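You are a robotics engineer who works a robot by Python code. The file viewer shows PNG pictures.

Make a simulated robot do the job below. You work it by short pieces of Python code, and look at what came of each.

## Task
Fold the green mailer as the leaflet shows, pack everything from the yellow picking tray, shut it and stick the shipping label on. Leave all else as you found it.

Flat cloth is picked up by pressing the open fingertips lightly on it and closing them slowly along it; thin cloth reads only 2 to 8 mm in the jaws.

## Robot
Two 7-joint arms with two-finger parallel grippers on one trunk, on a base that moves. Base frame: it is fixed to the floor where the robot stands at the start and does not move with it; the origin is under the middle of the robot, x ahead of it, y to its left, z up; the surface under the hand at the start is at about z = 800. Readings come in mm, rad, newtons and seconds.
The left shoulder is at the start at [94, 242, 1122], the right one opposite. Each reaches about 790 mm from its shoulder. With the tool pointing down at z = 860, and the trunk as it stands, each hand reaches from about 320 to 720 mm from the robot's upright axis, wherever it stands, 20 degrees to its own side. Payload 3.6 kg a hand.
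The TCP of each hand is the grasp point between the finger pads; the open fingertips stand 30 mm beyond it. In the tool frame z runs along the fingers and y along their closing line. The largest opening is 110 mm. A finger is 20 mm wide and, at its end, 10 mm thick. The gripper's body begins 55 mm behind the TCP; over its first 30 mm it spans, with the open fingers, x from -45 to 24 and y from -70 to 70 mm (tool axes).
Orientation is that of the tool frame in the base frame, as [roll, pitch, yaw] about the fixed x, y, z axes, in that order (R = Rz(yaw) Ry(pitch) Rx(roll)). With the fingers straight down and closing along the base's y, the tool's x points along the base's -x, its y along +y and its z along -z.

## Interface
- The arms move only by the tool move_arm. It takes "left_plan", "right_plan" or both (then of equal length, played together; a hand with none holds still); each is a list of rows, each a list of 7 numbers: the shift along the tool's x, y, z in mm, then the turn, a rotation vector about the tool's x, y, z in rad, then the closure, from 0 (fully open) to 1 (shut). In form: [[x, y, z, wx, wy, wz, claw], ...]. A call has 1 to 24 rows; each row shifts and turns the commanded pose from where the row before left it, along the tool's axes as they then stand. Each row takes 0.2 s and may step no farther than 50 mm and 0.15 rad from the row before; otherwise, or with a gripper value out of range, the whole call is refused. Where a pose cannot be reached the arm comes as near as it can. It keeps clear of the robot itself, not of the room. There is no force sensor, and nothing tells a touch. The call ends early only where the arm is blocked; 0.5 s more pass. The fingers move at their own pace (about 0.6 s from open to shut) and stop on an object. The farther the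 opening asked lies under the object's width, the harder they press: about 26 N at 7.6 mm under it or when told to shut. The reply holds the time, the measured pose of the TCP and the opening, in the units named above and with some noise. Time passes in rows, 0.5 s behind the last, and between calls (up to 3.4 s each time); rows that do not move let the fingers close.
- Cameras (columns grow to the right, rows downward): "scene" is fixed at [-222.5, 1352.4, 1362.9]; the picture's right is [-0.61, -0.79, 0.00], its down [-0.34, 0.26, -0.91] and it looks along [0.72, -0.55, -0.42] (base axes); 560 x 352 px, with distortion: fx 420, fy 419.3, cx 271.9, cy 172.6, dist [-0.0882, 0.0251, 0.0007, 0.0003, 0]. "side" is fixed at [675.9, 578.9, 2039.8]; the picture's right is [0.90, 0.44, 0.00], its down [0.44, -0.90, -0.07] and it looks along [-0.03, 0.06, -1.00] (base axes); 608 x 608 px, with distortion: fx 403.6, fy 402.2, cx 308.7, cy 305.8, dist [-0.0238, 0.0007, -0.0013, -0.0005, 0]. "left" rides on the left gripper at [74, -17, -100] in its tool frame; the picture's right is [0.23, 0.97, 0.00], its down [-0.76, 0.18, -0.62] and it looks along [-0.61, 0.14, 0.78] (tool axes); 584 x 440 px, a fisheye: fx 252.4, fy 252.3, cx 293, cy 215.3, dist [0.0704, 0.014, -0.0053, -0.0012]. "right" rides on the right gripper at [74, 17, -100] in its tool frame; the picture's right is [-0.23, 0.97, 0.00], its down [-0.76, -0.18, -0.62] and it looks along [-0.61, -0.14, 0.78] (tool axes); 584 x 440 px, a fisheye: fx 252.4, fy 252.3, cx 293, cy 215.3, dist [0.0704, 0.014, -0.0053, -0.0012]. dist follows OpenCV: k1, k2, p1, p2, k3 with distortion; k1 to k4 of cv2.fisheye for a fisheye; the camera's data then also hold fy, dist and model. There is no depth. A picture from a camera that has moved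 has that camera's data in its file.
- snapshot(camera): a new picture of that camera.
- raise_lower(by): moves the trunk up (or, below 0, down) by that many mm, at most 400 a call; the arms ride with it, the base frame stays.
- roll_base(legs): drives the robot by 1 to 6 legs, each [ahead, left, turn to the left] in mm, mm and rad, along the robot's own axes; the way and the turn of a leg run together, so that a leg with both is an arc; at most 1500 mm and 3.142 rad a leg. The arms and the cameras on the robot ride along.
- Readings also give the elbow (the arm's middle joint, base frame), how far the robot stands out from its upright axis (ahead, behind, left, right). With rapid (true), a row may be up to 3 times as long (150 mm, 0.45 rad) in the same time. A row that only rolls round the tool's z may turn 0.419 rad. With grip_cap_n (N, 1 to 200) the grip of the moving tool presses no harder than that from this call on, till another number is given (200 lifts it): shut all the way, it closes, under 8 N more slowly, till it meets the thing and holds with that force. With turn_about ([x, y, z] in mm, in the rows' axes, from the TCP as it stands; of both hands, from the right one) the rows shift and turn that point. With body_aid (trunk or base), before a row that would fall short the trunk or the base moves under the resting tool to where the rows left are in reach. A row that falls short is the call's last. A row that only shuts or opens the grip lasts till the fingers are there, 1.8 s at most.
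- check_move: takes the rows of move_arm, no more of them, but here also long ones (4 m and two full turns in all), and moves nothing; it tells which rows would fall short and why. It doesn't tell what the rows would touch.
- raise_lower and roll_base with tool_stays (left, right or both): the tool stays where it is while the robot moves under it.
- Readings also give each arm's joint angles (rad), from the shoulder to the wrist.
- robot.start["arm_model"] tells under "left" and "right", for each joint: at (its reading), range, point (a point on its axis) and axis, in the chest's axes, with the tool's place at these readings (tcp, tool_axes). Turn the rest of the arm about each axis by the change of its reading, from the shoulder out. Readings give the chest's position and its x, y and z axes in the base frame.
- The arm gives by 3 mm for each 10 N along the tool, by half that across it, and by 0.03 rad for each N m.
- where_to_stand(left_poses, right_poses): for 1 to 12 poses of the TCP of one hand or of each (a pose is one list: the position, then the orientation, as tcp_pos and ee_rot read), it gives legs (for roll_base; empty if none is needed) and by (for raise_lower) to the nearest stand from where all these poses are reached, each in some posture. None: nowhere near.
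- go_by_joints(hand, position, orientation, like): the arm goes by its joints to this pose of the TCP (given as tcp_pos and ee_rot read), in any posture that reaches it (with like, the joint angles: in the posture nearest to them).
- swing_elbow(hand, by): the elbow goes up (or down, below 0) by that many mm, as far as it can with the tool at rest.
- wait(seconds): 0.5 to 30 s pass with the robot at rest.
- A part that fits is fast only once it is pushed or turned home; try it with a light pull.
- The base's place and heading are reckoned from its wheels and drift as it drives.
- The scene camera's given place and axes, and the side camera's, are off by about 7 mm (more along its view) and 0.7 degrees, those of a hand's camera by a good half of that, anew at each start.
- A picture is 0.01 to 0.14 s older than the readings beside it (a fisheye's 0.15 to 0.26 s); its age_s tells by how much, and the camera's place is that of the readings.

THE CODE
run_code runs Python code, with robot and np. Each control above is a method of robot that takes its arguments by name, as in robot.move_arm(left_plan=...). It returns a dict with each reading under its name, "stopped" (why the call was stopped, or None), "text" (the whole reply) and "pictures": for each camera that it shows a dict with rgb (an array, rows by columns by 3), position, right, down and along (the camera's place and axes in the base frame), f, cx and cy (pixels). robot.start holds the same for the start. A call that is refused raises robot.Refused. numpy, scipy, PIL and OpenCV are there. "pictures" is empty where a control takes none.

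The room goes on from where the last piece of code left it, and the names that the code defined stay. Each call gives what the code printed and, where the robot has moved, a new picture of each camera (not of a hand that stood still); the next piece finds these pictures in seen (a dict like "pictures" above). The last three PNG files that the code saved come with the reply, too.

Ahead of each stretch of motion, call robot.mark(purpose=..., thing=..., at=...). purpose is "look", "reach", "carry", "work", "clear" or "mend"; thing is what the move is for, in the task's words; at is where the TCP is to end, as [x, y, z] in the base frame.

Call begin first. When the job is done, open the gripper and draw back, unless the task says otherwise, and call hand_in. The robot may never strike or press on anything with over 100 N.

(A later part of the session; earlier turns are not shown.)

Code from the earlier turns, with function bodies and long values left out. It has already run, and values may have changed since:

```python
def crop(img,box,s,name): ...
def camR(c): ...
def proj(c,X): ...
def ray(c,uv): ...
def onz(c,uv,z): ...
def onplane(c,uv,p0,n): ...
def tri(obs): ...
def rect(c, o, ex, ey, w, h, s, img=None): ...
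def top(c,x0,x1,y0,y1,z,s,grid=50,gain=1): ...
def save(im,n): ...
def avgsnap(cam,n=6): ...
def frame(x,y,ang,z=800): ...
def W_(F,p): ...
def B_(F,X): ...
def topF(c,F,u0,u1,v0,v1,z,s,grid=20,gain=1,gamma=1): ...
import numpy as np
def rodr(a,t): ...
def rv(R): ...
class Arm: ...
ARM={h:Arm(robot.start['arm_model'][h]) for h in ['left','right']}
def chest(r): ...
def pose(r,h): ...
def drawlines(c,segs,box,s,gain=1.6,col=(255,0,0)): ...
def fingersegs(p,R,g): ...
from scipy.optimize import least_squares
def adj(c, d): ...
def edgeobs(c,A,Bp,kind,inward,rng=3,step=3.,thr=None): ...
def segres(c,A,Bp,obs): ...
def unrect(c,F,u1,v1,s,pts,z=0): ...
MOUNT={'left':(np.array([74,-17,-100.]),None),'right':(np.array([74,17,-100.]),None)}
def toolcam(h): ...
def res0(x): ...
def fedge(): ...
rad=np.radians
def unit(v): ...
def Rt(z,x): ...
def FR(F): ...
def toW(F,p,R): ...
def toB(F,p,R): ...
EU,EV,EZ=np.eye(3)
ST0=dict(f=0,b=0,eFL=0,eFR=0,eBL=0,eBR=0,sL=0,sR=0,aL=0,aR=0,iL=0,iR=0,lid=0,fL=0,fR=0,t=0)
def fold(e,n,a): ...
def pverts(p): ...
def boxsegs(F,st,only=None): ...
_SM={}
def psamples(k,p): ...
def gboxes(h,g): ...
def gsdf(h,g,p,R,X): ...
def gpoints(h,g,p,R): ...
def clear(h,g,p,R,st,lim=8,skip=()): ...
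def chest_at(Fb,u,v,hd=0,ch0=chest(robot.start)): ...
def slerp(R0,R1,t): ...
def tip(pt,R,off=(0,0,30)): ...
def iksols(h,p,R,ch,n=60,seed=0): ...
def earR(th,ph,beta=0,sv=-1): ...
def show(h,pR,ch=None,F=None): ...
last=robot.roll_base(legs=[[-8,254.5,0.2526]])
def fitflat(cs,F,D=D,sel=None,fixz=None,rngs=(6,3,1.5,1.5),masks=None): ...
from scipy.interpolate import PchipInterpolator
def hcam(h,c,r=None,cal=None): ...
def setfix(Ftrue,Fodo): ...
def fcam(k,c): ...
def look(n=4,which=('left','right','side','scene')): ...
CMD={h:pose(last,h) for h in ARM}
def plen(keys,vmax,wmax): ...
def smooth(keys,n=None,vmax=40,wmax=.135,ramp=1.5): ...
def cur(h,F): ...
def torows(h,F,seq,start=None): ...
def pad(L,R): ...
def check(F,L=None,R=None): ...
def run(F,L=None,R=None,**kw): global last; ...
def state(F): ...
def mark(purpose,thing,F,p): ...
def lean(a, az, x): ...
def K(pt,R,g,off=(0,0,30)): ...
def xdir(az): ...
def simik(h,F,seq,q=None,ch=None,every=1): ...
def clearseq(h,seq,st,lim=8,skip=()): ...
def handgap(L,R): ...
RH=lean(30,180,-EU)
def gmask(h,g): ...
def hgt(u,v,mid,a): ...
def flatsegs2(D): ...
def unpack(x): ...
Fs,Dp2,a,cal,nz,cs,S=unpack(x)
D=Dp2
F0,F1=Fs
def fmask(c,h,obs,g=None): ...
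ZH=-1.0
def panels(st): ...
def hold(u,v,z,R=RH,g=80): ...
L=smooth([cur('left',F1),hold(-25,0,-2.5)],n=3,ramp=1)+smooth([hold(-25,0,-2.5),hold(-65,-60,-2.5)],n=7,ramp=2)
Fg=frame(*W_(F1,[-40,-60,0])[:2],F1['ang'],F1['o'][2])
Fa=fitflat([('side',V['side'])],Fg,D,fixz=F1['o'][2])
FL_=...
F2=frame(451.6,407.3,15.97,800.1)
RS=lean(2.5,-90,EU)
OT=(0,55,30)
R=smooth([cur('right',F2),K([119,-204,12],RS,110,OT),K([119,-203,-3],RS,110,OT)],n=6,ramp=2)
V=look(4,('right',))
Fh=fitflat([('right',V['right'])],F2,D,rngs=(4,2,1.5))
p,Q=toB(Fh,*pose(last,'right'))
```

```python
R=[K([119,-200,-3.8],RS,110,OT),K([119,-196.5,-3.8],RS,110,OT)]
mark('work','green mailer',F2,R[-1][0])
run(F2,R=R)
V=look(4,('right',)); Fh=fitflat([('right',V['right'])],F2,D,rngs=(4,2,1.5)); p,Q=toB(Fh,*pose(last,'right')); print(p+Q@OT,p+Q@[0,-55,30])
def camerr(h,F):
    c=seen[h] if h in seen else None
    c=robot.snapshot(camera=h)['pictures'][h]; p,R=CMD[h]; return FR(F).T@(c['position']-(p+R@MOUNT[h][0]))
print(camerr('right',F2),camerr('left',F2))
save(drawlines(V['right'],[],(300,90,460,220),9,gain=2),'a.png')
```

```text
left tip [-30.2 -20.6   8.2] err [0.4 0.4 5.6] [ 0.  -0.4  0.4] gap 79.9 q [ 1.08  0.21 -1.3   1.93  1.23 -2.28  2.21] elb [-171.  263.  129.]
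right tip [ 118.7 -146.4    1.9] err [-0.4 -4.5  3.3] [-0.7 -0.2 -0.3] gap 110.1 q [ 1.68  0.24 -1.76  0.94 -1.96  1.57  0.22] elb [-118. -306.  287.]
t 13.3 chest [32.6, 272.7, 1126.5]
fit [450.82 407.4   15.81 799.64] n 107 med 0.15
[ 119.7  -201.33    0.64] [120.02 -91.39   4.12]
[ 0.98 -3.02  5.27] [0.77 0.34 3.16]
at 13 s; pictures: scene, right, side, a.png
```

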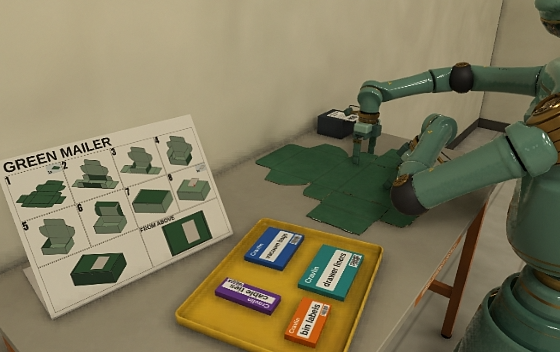

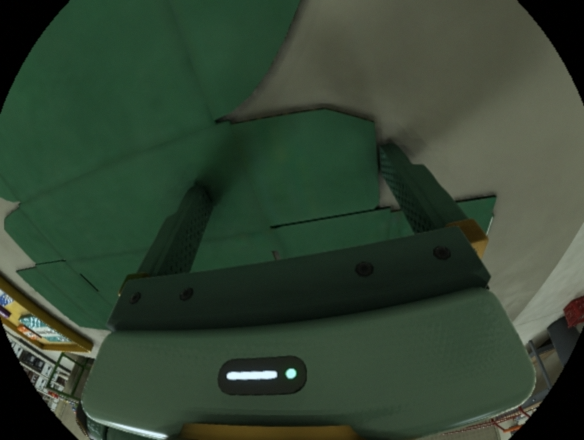

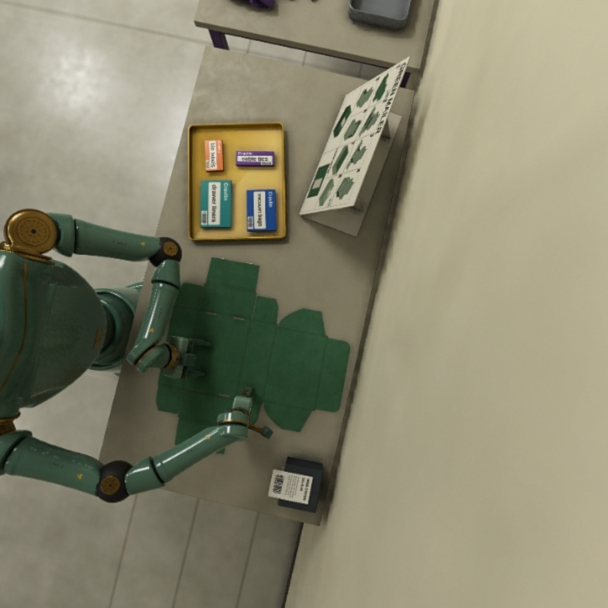

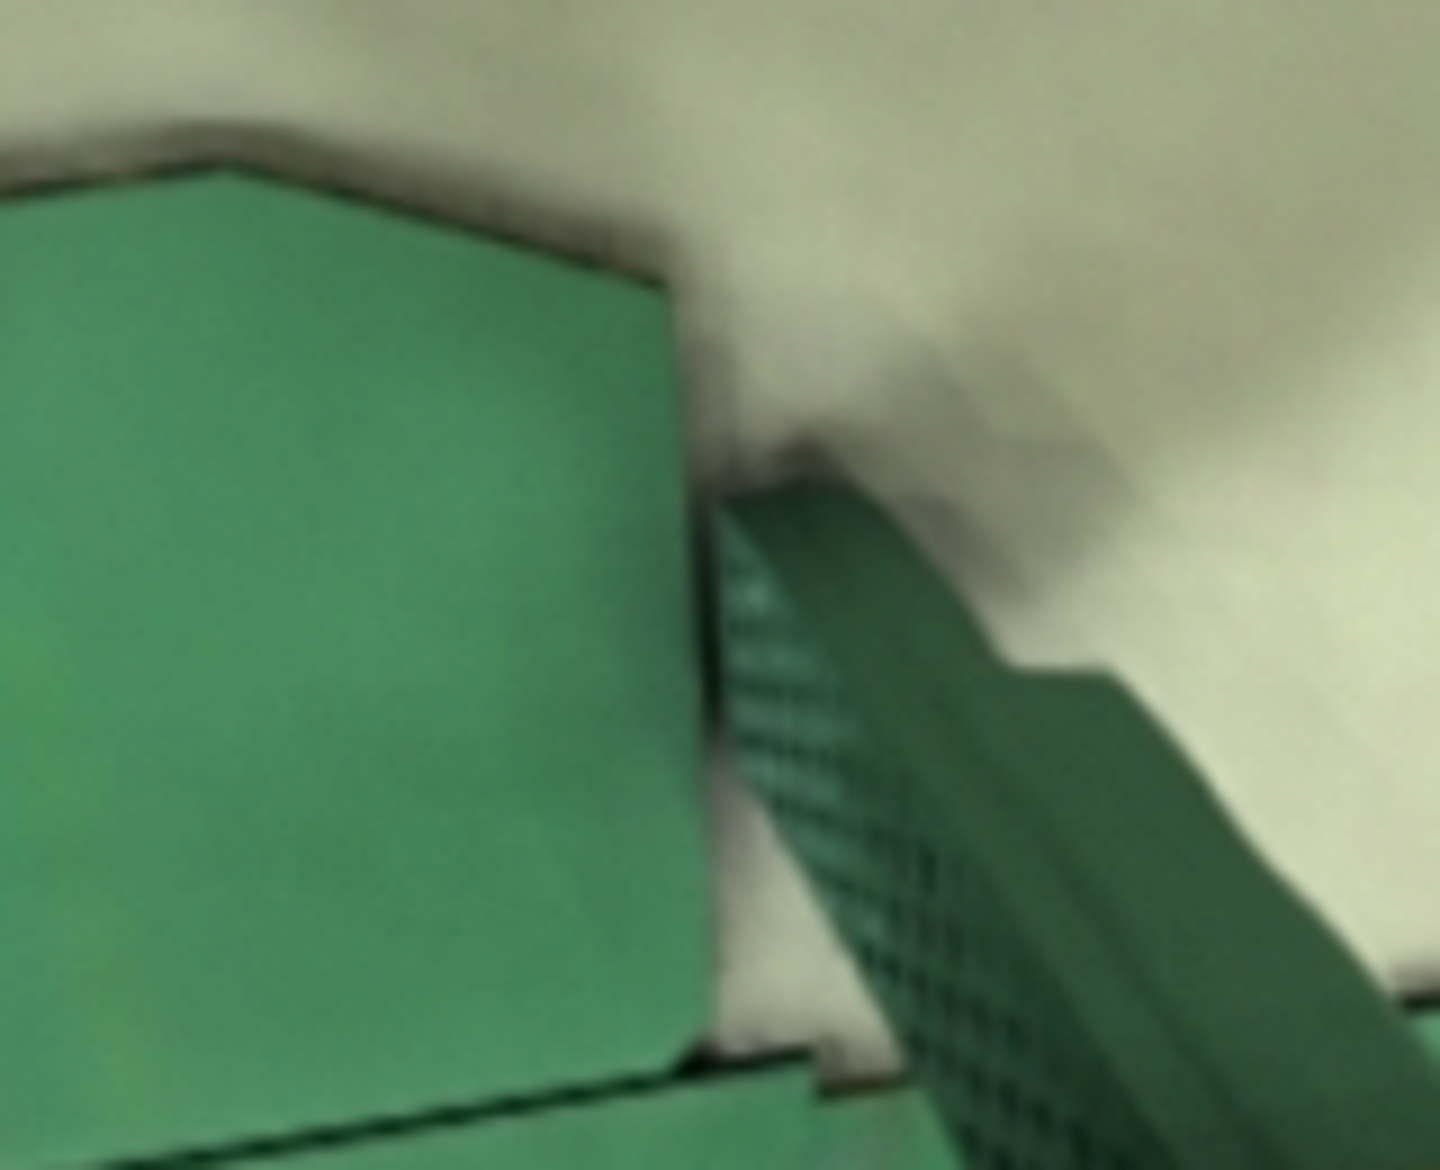

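```python
def arcT(ph,rad_,u=119,v0=-122,z0=0.5,dz=-1.5):
    a=rad(ph); return np.array([u,v0-rad_*np.cos(a)+dz*np.sin(a),z0+rad_*np.sin(a)+dz*np.cos(a)])
R=[K(arcT(ph,74.3),RS,110,OT) for ph in (0,2.5,7,13,20,28,36,44,51,57,60)]
run(F2,R=R)
V=look(4,('right','scene'))
save(drawlines(V['right'],boxsegs(F2,dict(eBR=60),['eBR']),(60,0,540,300),3),'a.png')
```

```text
left tip [-30.5 -20.5   8.1] err [0.2 0.5 5.6] [-0.  -0.   0.7] gap 79.8 q [ 1.08  0.21 -1.3   1.93  1.23 -2.28  2.21] elb [-172.  261.  128.]
right tip [ 118.8 -108.1   67.9] err [-0.4 -2.8  1.4] [ 0.2 -0.3 -0. ] gap 110.1 q [ 1.8   0.18 -1.75  0.94 -1.93  1.68  0.22] elb [-112. -288.  322.]
t 16.4 chest [32.9, 273.1, 1126.5]
at 16 s; pictures: scene, right, side, a.png
```

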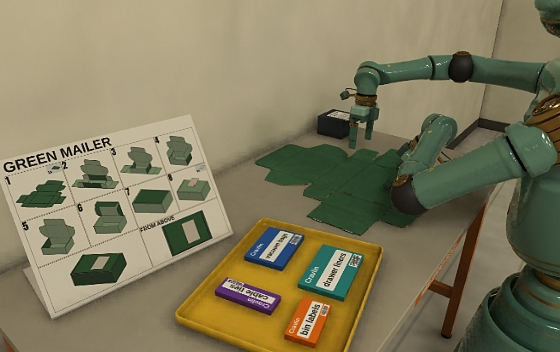

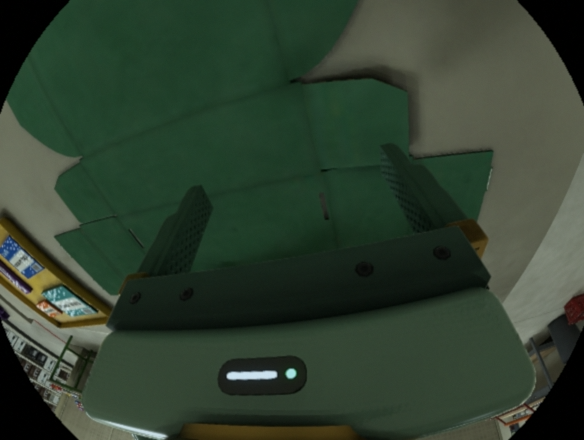

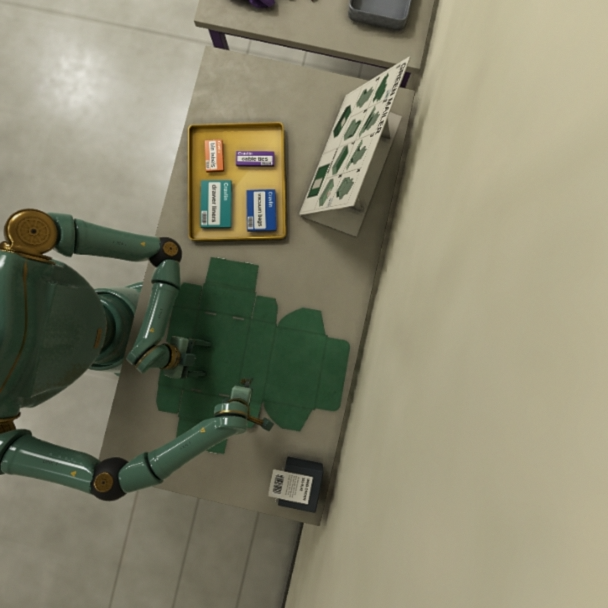

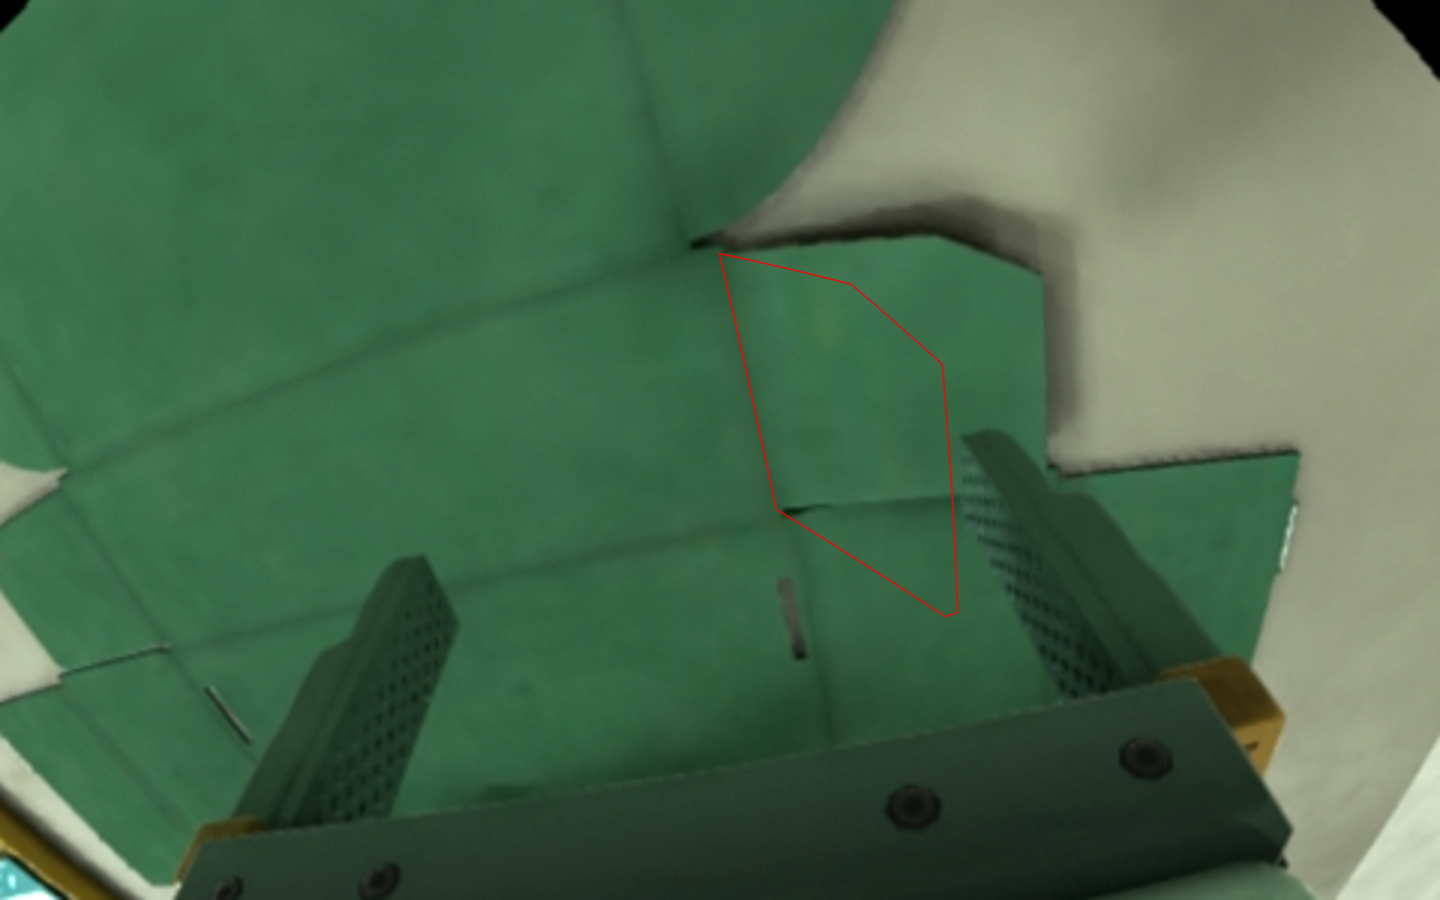

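```python
def ppt(F,st,k,ab):
    p=panels(st)[k]; ab=p[4][ab] if isinstance(ab,int) else ab; return W_(F,p[0]+ab[0]*p[1]+ab[1]*p[2]+(ab[2]*p[3] if len(ab)>2 else 0))
def fitpts(F,st,free,obs,fframe=(),quiet=False):
    def mk(x):
        s=dict(st); s.update(zip(free,x)); b=dict(x=F['o'][0],y=F['o'][1],a=F['ang'],z=F['o'][2]); b.update(zip(fframe,x[len(free):])); return frame(b['x'],b['y'],b['a'],b['z']),s
    def f(x):
        Fx,s=mk(x); return np.concatenate([proj(c,ppt(Fx,s,k,ab))-uv for c,k,ab,uv in obs])
    b=dict(x=F['o'][0],y=F['o'][1],a=F['ang'],z=F['o'][2])
    r=least_squares(f,[st.get(k,0) for k in free]+[b[k] for k in fframe],loss='soft_l1'); Fx,s=mk(r.x)
    print({k:round(float(s[k]),1) for k in free},B_(F,Fx['o']).round(1),round(Fx['ang'],2),'res',r.fun.round(1)); return Fx,s
def px(x,y,box,s): return np.array([x,y])/s+np.array(box[:2])-.5+.5/s
Fh=fitflat([('right',V['right'])],F2,D,rngs=(4,2,1.5),sel=lambda a,b: not(a[0]>83 and a[0]<160 and a[1]<-123)); p,Q=toB(Fh,*pose(last,'right')); print(p+Q@OT,arcT(60,74.3),camerr('right',F2))
bx=(60,0)
fitpts(Fh,dict(eBR=10),['eBR'],[(V['right'],'eBR',3,px(1042,275,bx,3)),(V['right'],'eBR',4,px(938,236,bx,3))])
save(drawlines(V['scene'],[],(300,120,420,200),10),'a.png')
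```

```text
fit [450.66 406.27  16.38 799.81] n 84 med 0.09
[ 118.77 -163.2    65.61] [ 119.   -160.45   64.1 ] [ 0.02 -3.53  1.57]
{'eBR': 12.6} [0. 0. 0.] 16.38 res [-1.   0.4 -1.6  0. ]
at 16 s; pictures: a.png
```

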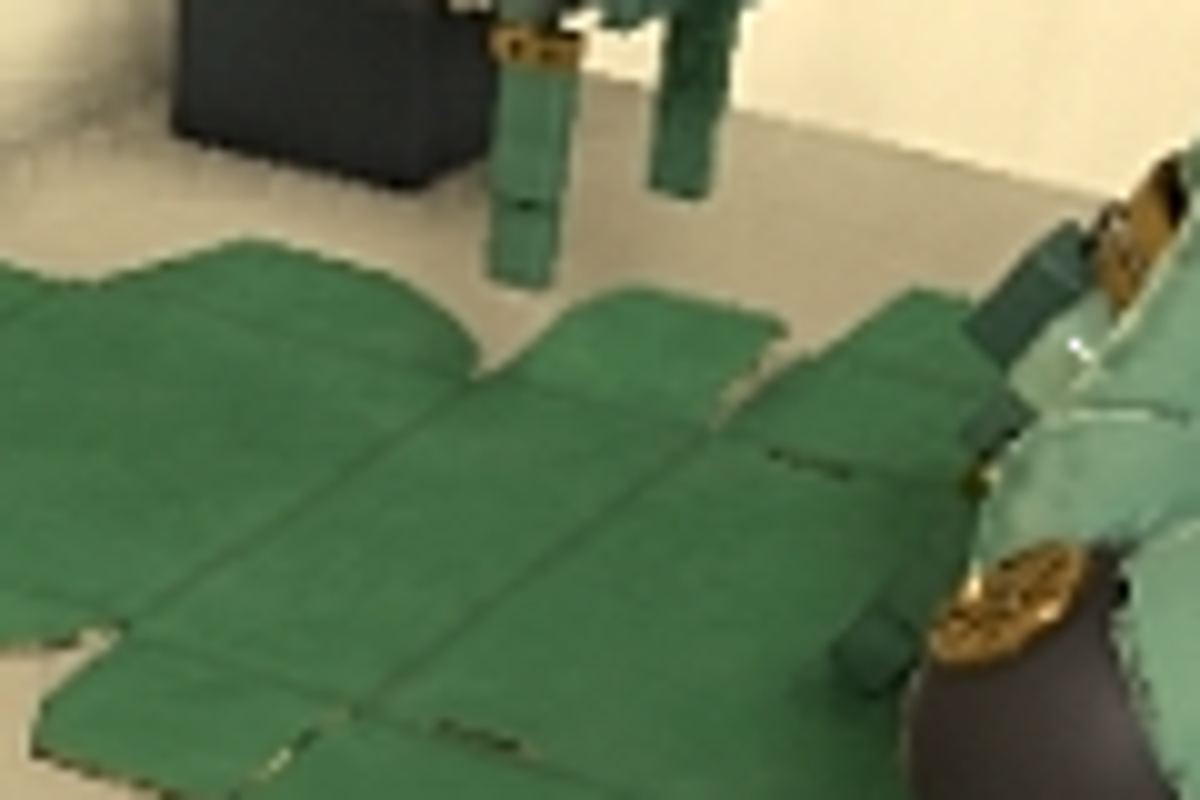

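```python
def resync(h,gain=.7):
    p,R=pose(last,h); c=robot.snapshot(camera=h)['pictures'][h]; p2=c['position']-R@MOUNT[h][0]; p=.6*p+.4*p2
    CMD[h]=(CMD[h][0]+gain*(p-CMD[h][0]),slerp(CMD[h][1],R,gain*.6))
resync('right',.85)
F2=frame(451.1,406.8,16.0,801.3)   # card top; table near 799.5
def KT(v,z,al,g,u=121): return K([u,v,z],lean(al,-90,EU),g,(0,g/2,30))
def earK(th,ph,be,g,s=33,r_=40,sv=-1,dn=0):
    R,r,e,m=earR(th,ph,be,sv); return K(np.array([81.3,sv*122,ZH])+r*r_+e*s+m*dn,R,g)
A=smooth([cur('right',F2),KT(-200,45,28,70),KT(-212,22,45,42),KT(-203,9,53,36)],n=10,ramp=1.2)
Bq=smooth([A[-1],KT(-186,9.5,53,36),KT(-170,14,52,34),KT(-152,20,50,22)],n=6,ramp=1)
Cq=smooth([Bq[-1],earK(0,41,0,8)],n=2,ramp=.5)+[earK(0,41,0,1.0)]*2
R=A+Bq+Cq
clearseq('right',A,dict(eBR=12.6),6); clearseq('right',Bq+Cq,{},8,skip=['eBR']); check(F2,R=R)
for p,Q,g in R: print((p+Q@[0,g/2,30]).round(1),round(g,1),end='; ')
```

```text
right 20 rows, max step 18.4 0.1
every row is in reach
[ 119.8 -167.4   61.8] 106.3; [ 120.3 -177.7   56.9] 97.3; [ 120.7 -186.4   52.4] 88.3; [ 120.9 -193.8   48.4] 79.3; [ 121.  -199.8   45.1] 70.3; [ 121.  -206.7   39.5] 60.9; [ 121.  -213.    30.6] 51.5; [ 121.  -212.1   22.1] 42.1; [ 121.  -206.4   12.9] 37.8; [ 121. -203.    9.] 36.0; [ 121.  -198.1    9. ] 36.0; [ 121.  -188.3    9.4] 36.0; [ 121.  -178.8   11.3] 35.1; [ 121.  -169.2   14.3] 33.4; [ 121.  -157.8   18.3] 25.8; [ 121. -152.   20.] 22.0; [ 121.2 -150.8   18.8] 15.0; [ 121.3 -149.5   17.6] 8.0; [ 121.3 -147.2   20.3] 1.0; [ 121.3 -147.2   20.3] 1.0;
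at 16 s; pictures: scene, side
```

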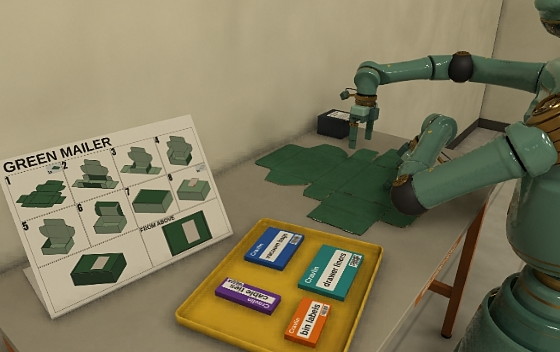

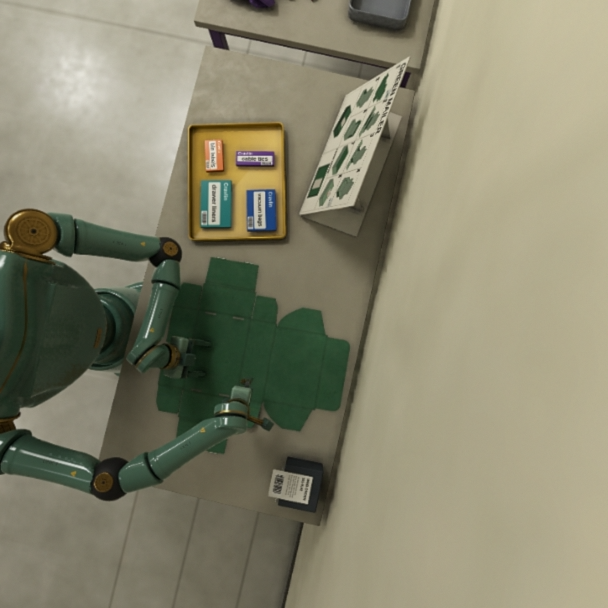

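```python
A=smooth([cur('right',F2),KT(-200,45,28,70),KT(-212,22,45,42),KT(-202,8.5,52,36)],n=10,ramp=1.2)
mark('reach','green mailer',F2,A[-1][0])
run(F2,R=A)
V=look(4,('right',))
save(drawlines(V['right'],boxsegs(F2,dict(eBR=12.6)),(120,0,520,280),3.5),'a.png')
```

```text
left tip [-29.9 -20.2   6.9] err [0.2 0.4 5.6] [-0.  -0.   0.6] gap 79.8 q [ 1.08  0.21 -1.3   1.93  1.23 -2.28  2.21] elb [-172.  262.  127.]
right tip [ 121.3 -191.    21.7] err [ 0.4 -0.  -1. ] [-0.1  0.2 -0.1] gap 35.4 q [ 1.4   0.52 -1.31  0.76 -1.37  1.54 -0.48] elb [-162. -392.  219.]
t 19.2 chest [33.1, 273.1, 1126.5]
at 19 s; pictures: scene, right, side, a.png
```

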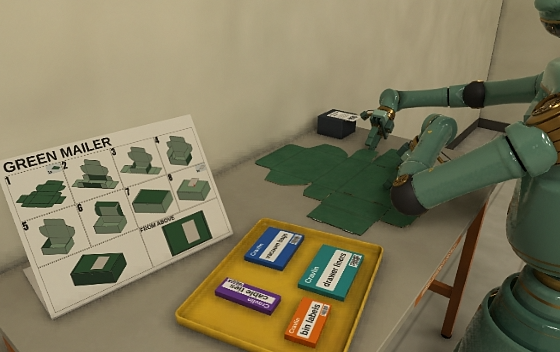

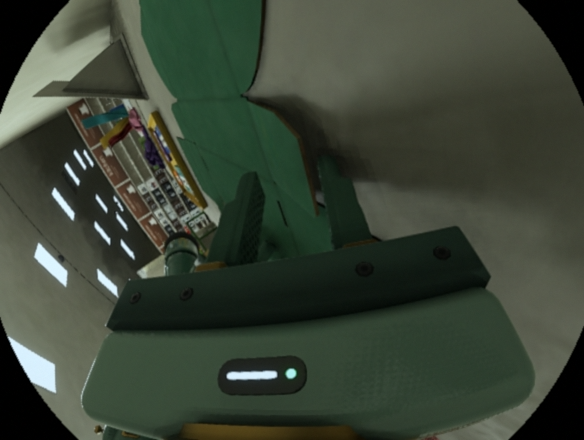

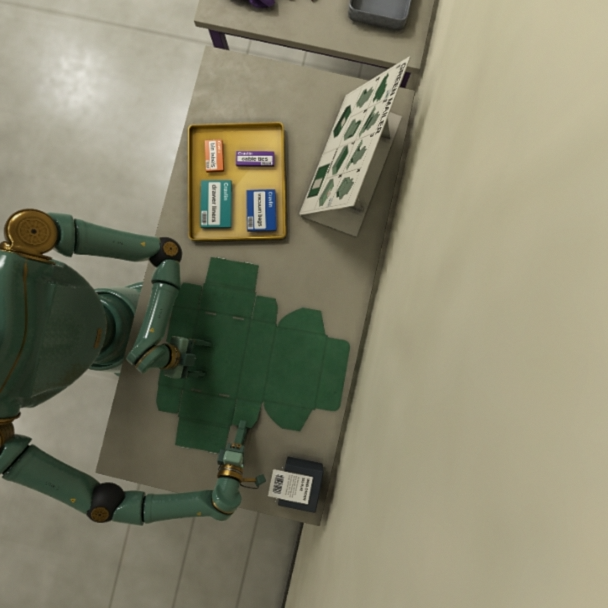

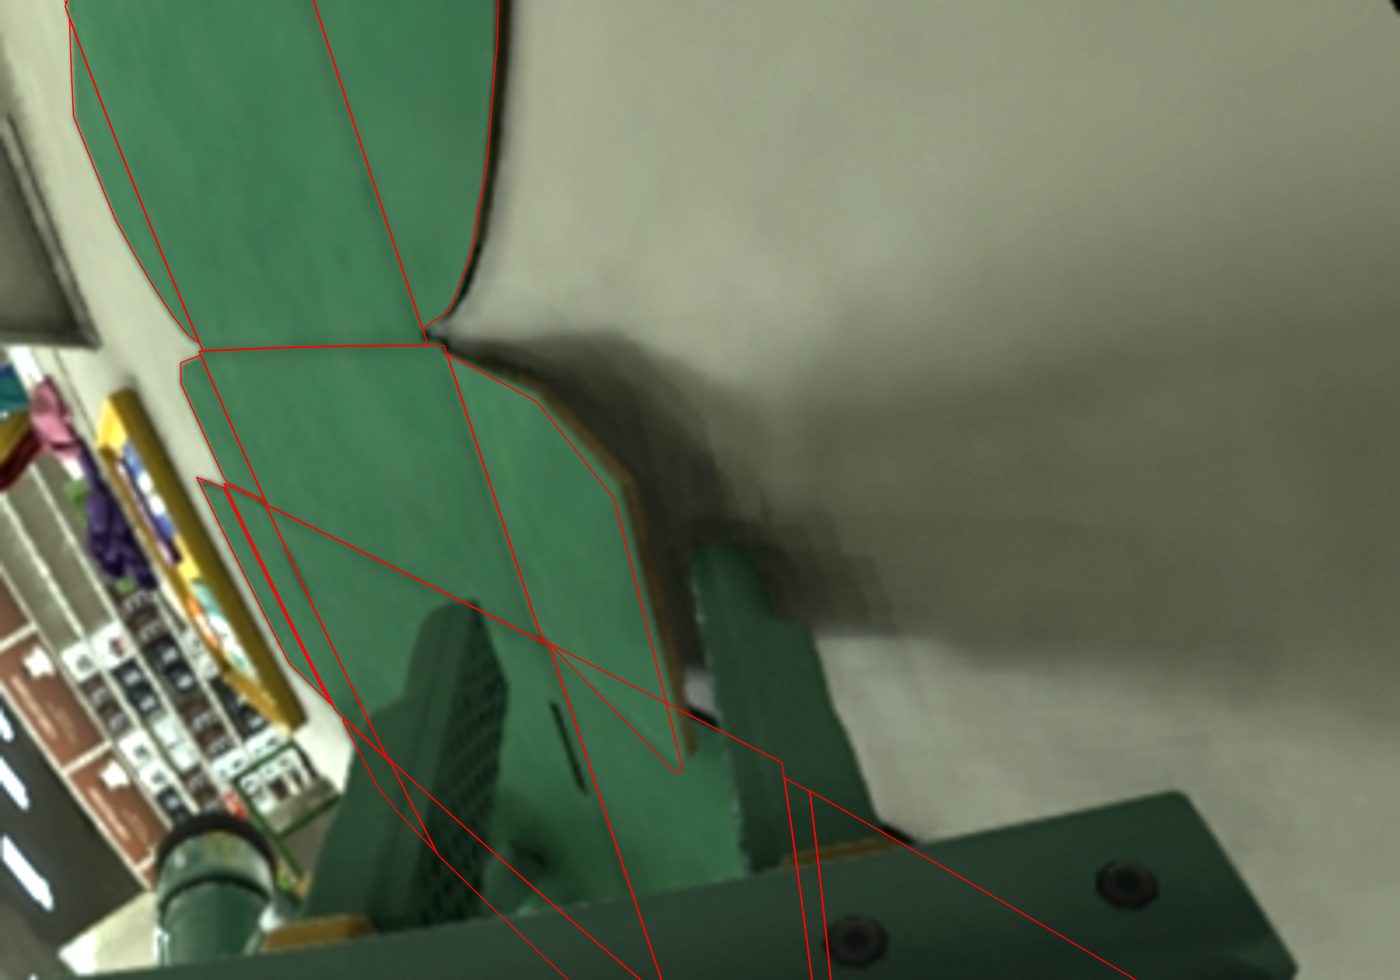

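```python
bx=(120,0); 
fitpts(F2,dict(eBR=10),['eBR'],[(V['right'],'eBR',(77.2,62.5,1),px(627,485,bx,3.5)),(V['right'],'eBR',(53,74.7,1),px(543,390,bx,3.5))],fframe=('x',))
Bq=smooth([cur('right',F2),KT(-188,9,52,36),KT(-170,14,52,34),KT(-152,20,50,22)],n=6,ramp=1)
Cq=smooth([Bq[-1],earK(0,41,0,8)],n=2,ramp=.5)+[earK(0,41,0,1.0)]*2
mark('work','green mailer',F2,Cq[-1][0])
run(F2,R=Bq+Cq)
V=look(4,('right',))
save(drawlines(V['right'],boxsegs(F2,dict(eBR=41)),(120,0,520,280),3.5),'a.png')
```

```text
{'eBR': 10.0} [ 1.4 -0.4  0. ] 16.0 res [ 0.1 -0.2 -0.1  0.2]
left tip [-30.  -20.3   6.9] err [0.1 0.3 5.6] [-0.  -0.   0.6] gap 79.8 q [ 1.08  0.21 -1.3   1.93  1.23 -2.28  2.21] elb [-172.  262.  127.]
right tip [ 122.6 -145.8   19.8] err [ 1.3  1.1 -0.8] [ 0.1 -0.1  0. ] gap 2.1 q [ 1.4   0.48 -1.32  0.86 -1.41  1.43 -0.31] elb [-154. -382.  220.]
t 21.8 chest [32.7, 273.1, 1126.5]
at 22 s; pictures: scene, right, side, a.png
```

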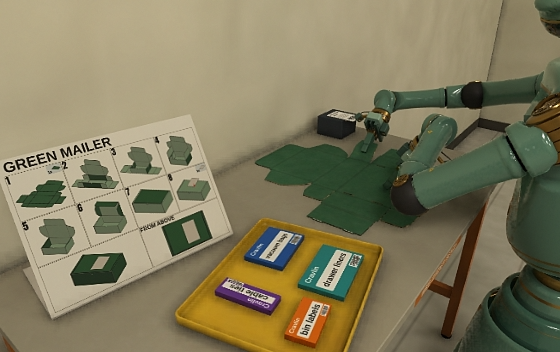

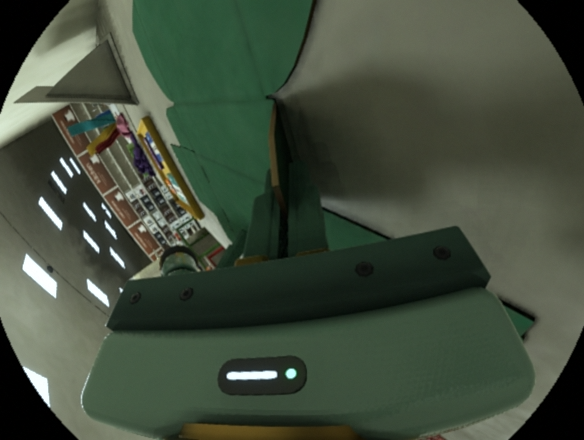

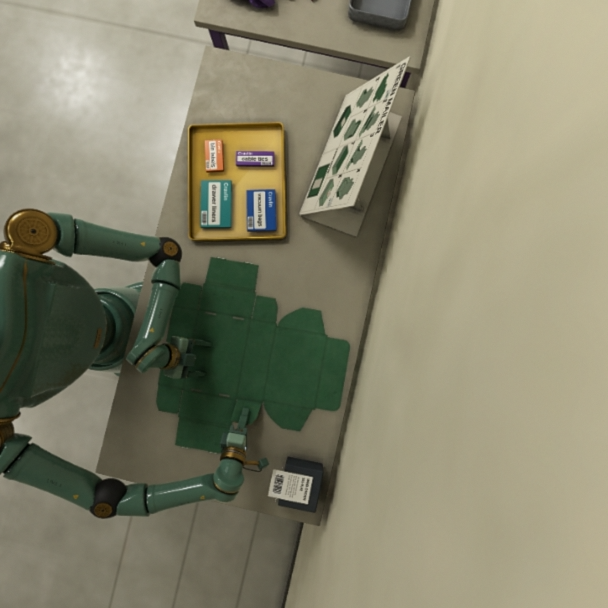

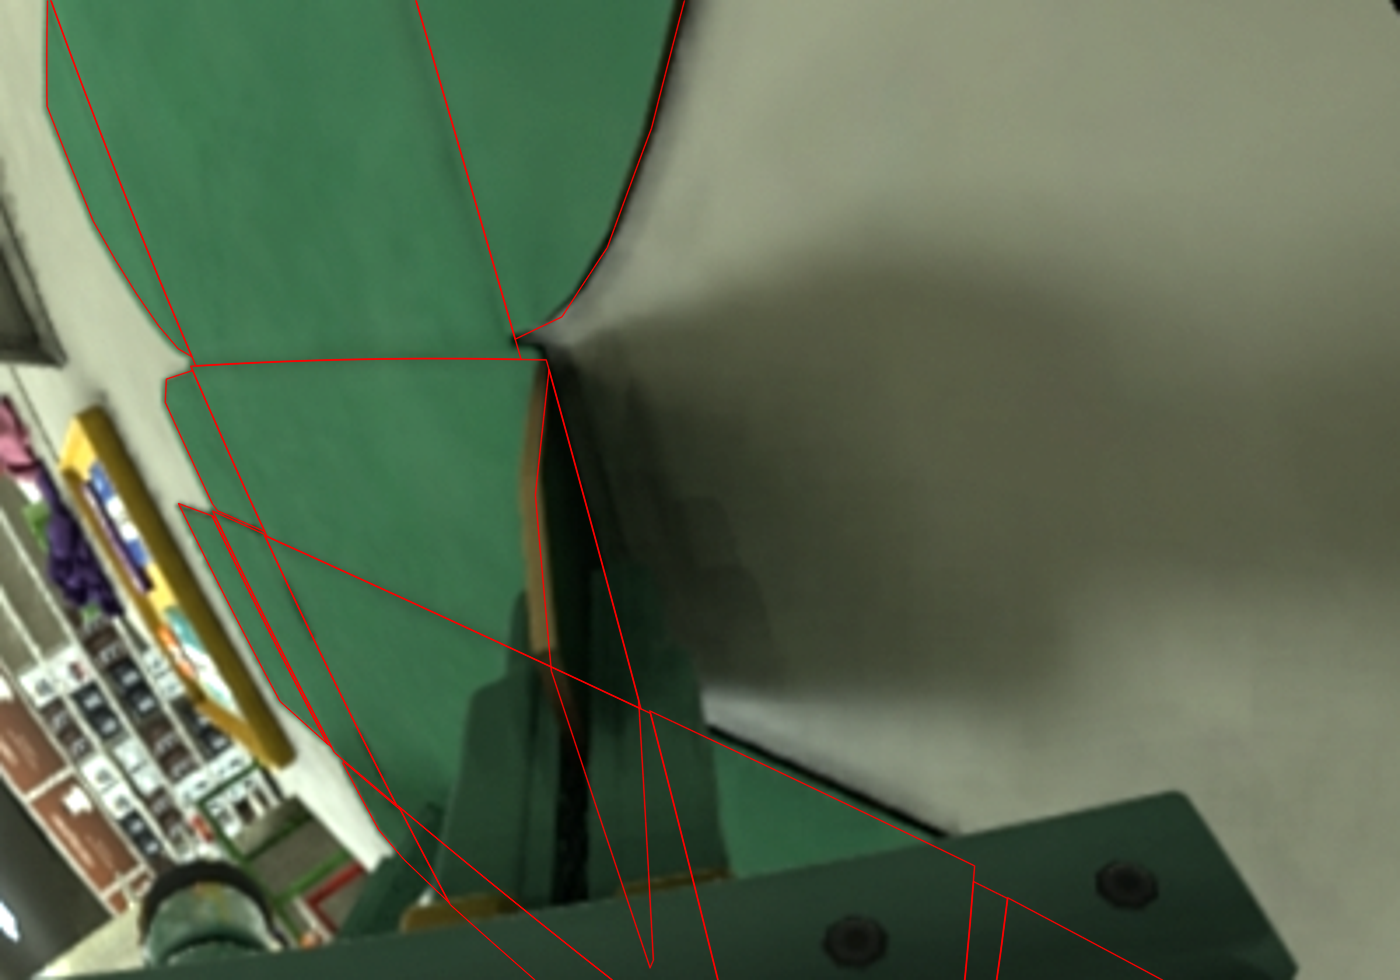

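```python
F2=frame(*W_(F2,[0.8,0,0])[:2],16.0,801.3)
phi=PchipInterpolator([0,25,50,70,86,140],[41,38,27,13,0,0]); bet=PchipInterpolator([0,15,50,85,120,140],[0,2,16,32,44,48]); rr=PchipInterpolator([0,60,110,140],[40.5,42,45,46])
def wallK(th,g=1.0): return earK(th,float(phi(th)),float(bet(th)),g,33,float(rr(th)))
ths=[1.5,5,10]+list(np.arange(16,89,6.))+[91,92]
R=[wallK(t) for t in ths]
allth=ths+[100,110,120,130]
Rall=[wallK(t) for t in allth]
clearseq('right',Rall,lambda i:dict(b=allth[i],eBR=float(phi(allth[i]))),14,skip=['eBR'])
for t in (100,110,120,130,135): print(t,clear('left',80,*toB(F2,*pose(last,'left')),dict(b=t),25,skip=['base']))
check(F2,R=Rall); simik('right',F2,Rall,every=3); print(handgap([cur('left',F2)],Rall))
```

```text
right 15 ['fR:cam:11']
right 16 ['fR:cam:8']
right 17 ['fR:cam:7']
right 18 ['fR:cam:0']
right 19 ['fR:cam:-4']
right 20 ['fR:cam:-4']
right 21 ['fR:cam:-4', 'iR:body:12', 'table:body:14']
100 []
110 []
120 []
130 ['lid:wrist:6', 't:wrist:-21']
135 ['lid:neck:-10', 'fR:body:22', 't:wrist:-46']
right 22 rows, max step 11.7 0.184
every row is in reach
0 [ 1.4   0.49 -1.31  0.88 -1.41  1.41 -0.31] 0.0 [-158. -384.  220.]
3 [ 1.31  0.62 -1.24  1.15 -1.42  1.18 -0.31] 0.0 [-183. -420.  209.]
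6 [ 1.23  0.69 -1.17  1.27 -1.38  1.08 -0.53] 0.0 [-203. -438.  197.]
9 [ 1.19  0.69 -1.11  1.22 -1.3   1.17 -0.98] 0.0 [-208. -437.  188.]
12 [ 1.22  0.64 -1.12  1.1  -1.31  1.36 -1.47] 0.0 [-196. -425.  191.]
15 [ 1.28  0.63 -1.17  1.1  -1.39  1.44 -1.82] 0.0 [-188. -422.  203.]
18 [ 1.23  0.74 -1.15  1.36 -1.47  1.2  -1.73] 0.0 [-211. -451.  202.]
21 [ 1.06  0.94 -1.17  1.83 -1.87  0.61 -1.39] 0.0 [-268. -495.  194.]
[136, 130, 123, 115, 109, 106, 106, 109, 114, 120, 126, 130, 132, 135, 136, 132, 129, 127, 119, 113, 93, 74]
at 22 s; pictures: scene, side
```

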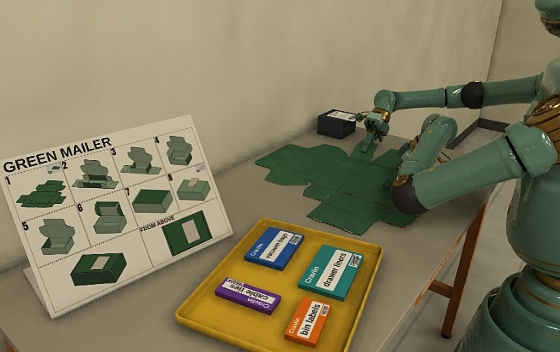

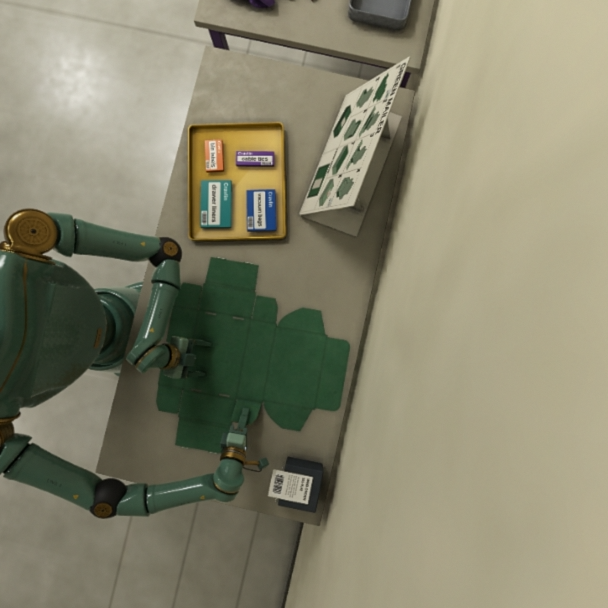

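```python
bet=PchipInterpolator([0,15,50,85,110,130],[0,2,13,22,27,31]); rr=PchipInterpolator([0,50,90,120,140],[40.5,45,52,56,57]); ssx=PchipInterpolator([0,50,90,120,140],[33,34,37,40,42])
def wallK(th,g=1.0): return earK(th,float(phi(th)),float(bet(th)),g,float(ssx(th)),float(rr(th)))
Rall=[wallK(t) for t in allth]
clearseq('right',Rall,lambda i:dict(b=allth[i],eBR=float(phi(allth[i]))),20,skip=['eBR'])
R=[wallK(t) for t in ths]; check(F2,R=R); simik('right',F2,Rall,every=3)
```

```text
right 3 ['iR:body:20']
right 4 ['iR:body:18']
right 5 ['iR:body:17', 'table:body:20']
right 6 ['iR:body:16', 'table:body:18']
right 7 ['iR:body:17', 'table:body:16']
right 8 ['table:body:14']
right 9 ['table:body:13']
right 10 ['table:body:13']
right 11 ['table:body:15']
right 12 ['table:body:18']
right 20 ['iR:body:14', 'table:body:16']
right 21 ['iR:body:2', 'table:body:3']
right 18 rows, max step 5.2 0.146
every row is in reach
0 [ 1.4   0.49 -1.31  0.88 -1.41  1.41 -0.31] 0.0 [-158. -383.  221.]
3 [ 1.32  0.62 -1.24  1.14 -1.42  1.18 -0.31] 0.0 [-183. -419.  210.]
6 [ 1.22  0.7  -1.16  1.28 -1.37  1.06 -0.53] 0.0 [-205. -439.  196.]
9 [ 1.14  0.7  -1.07  1.25 -1.27  1.12 -0.98] 0.0 [-215. -441.  181.]
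12 [ 1.14  0.65 -1.03  1.1  -1.23  1.33 -1.53] 0.0 [-207. -428.  177.]
15 [ 1.2   0.61 -1.07  1.   -1.28  1.51 -1.99] 0.0 [-194. -417.  186.]
18 [ 1.12  0.71 -1.01  1.23 -1.3   1.32 -2.  ] 0.0 [-219. -443.  179.]
21 [ 0.85  0.87 -0.87  1.64 -1.35  0.84 -2.14] 0.0 [-284. -483.  158.]
at 22 s; pictures: scene, side
```

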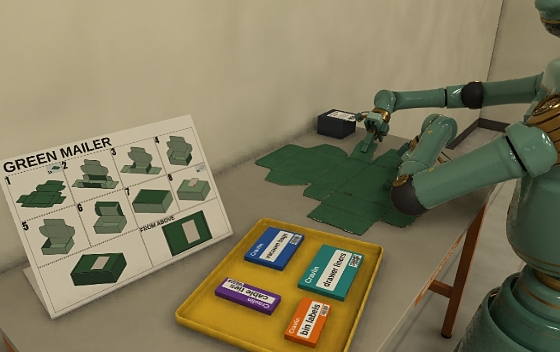

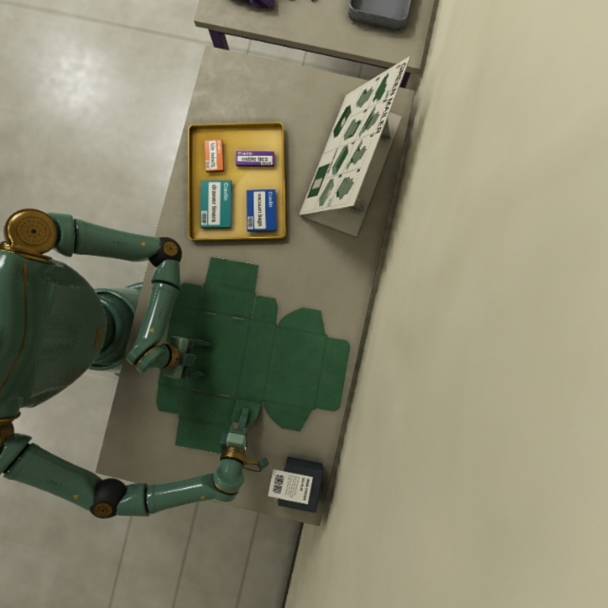

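```python
mark('work','green mailer',F2,R[-1][0])
run(F2,R=R)
V=look(4)
save(drawlines(V['scene'],boxsegs(F2,dict(b=92)),(250,50,480,260),5),'a.png')
save(drawlines(V['left'],boxsegs(F2,dict(b=92)),(0,0,584,300),2.5,gain=2),'b.png')
```

```text
left tip [-31.4 -21.2  11.4] err [-0.9 -0.6  9.8] [ 0.1 -0.9  0.2] gap 79.9 q [ 1.09  0.21 -1.29  1.94  1.24 -2.3   2.22] elb [-173.  259.  127.]
right tip [  78.7 -158.5   51.8] err [-0.9  0.4 -0.1] [ 1.3  0.4 -0.5] gap 2.7 q [ 1.16  0.64 -1.03  1.09 -1.28  1.44 -1.99] elb [-205. -429.  180.]
t 25.9 chest [32.7, 272.7, 1126.5]
at 26 s; pictures: scene, right, left, side, a.png, b.png
```

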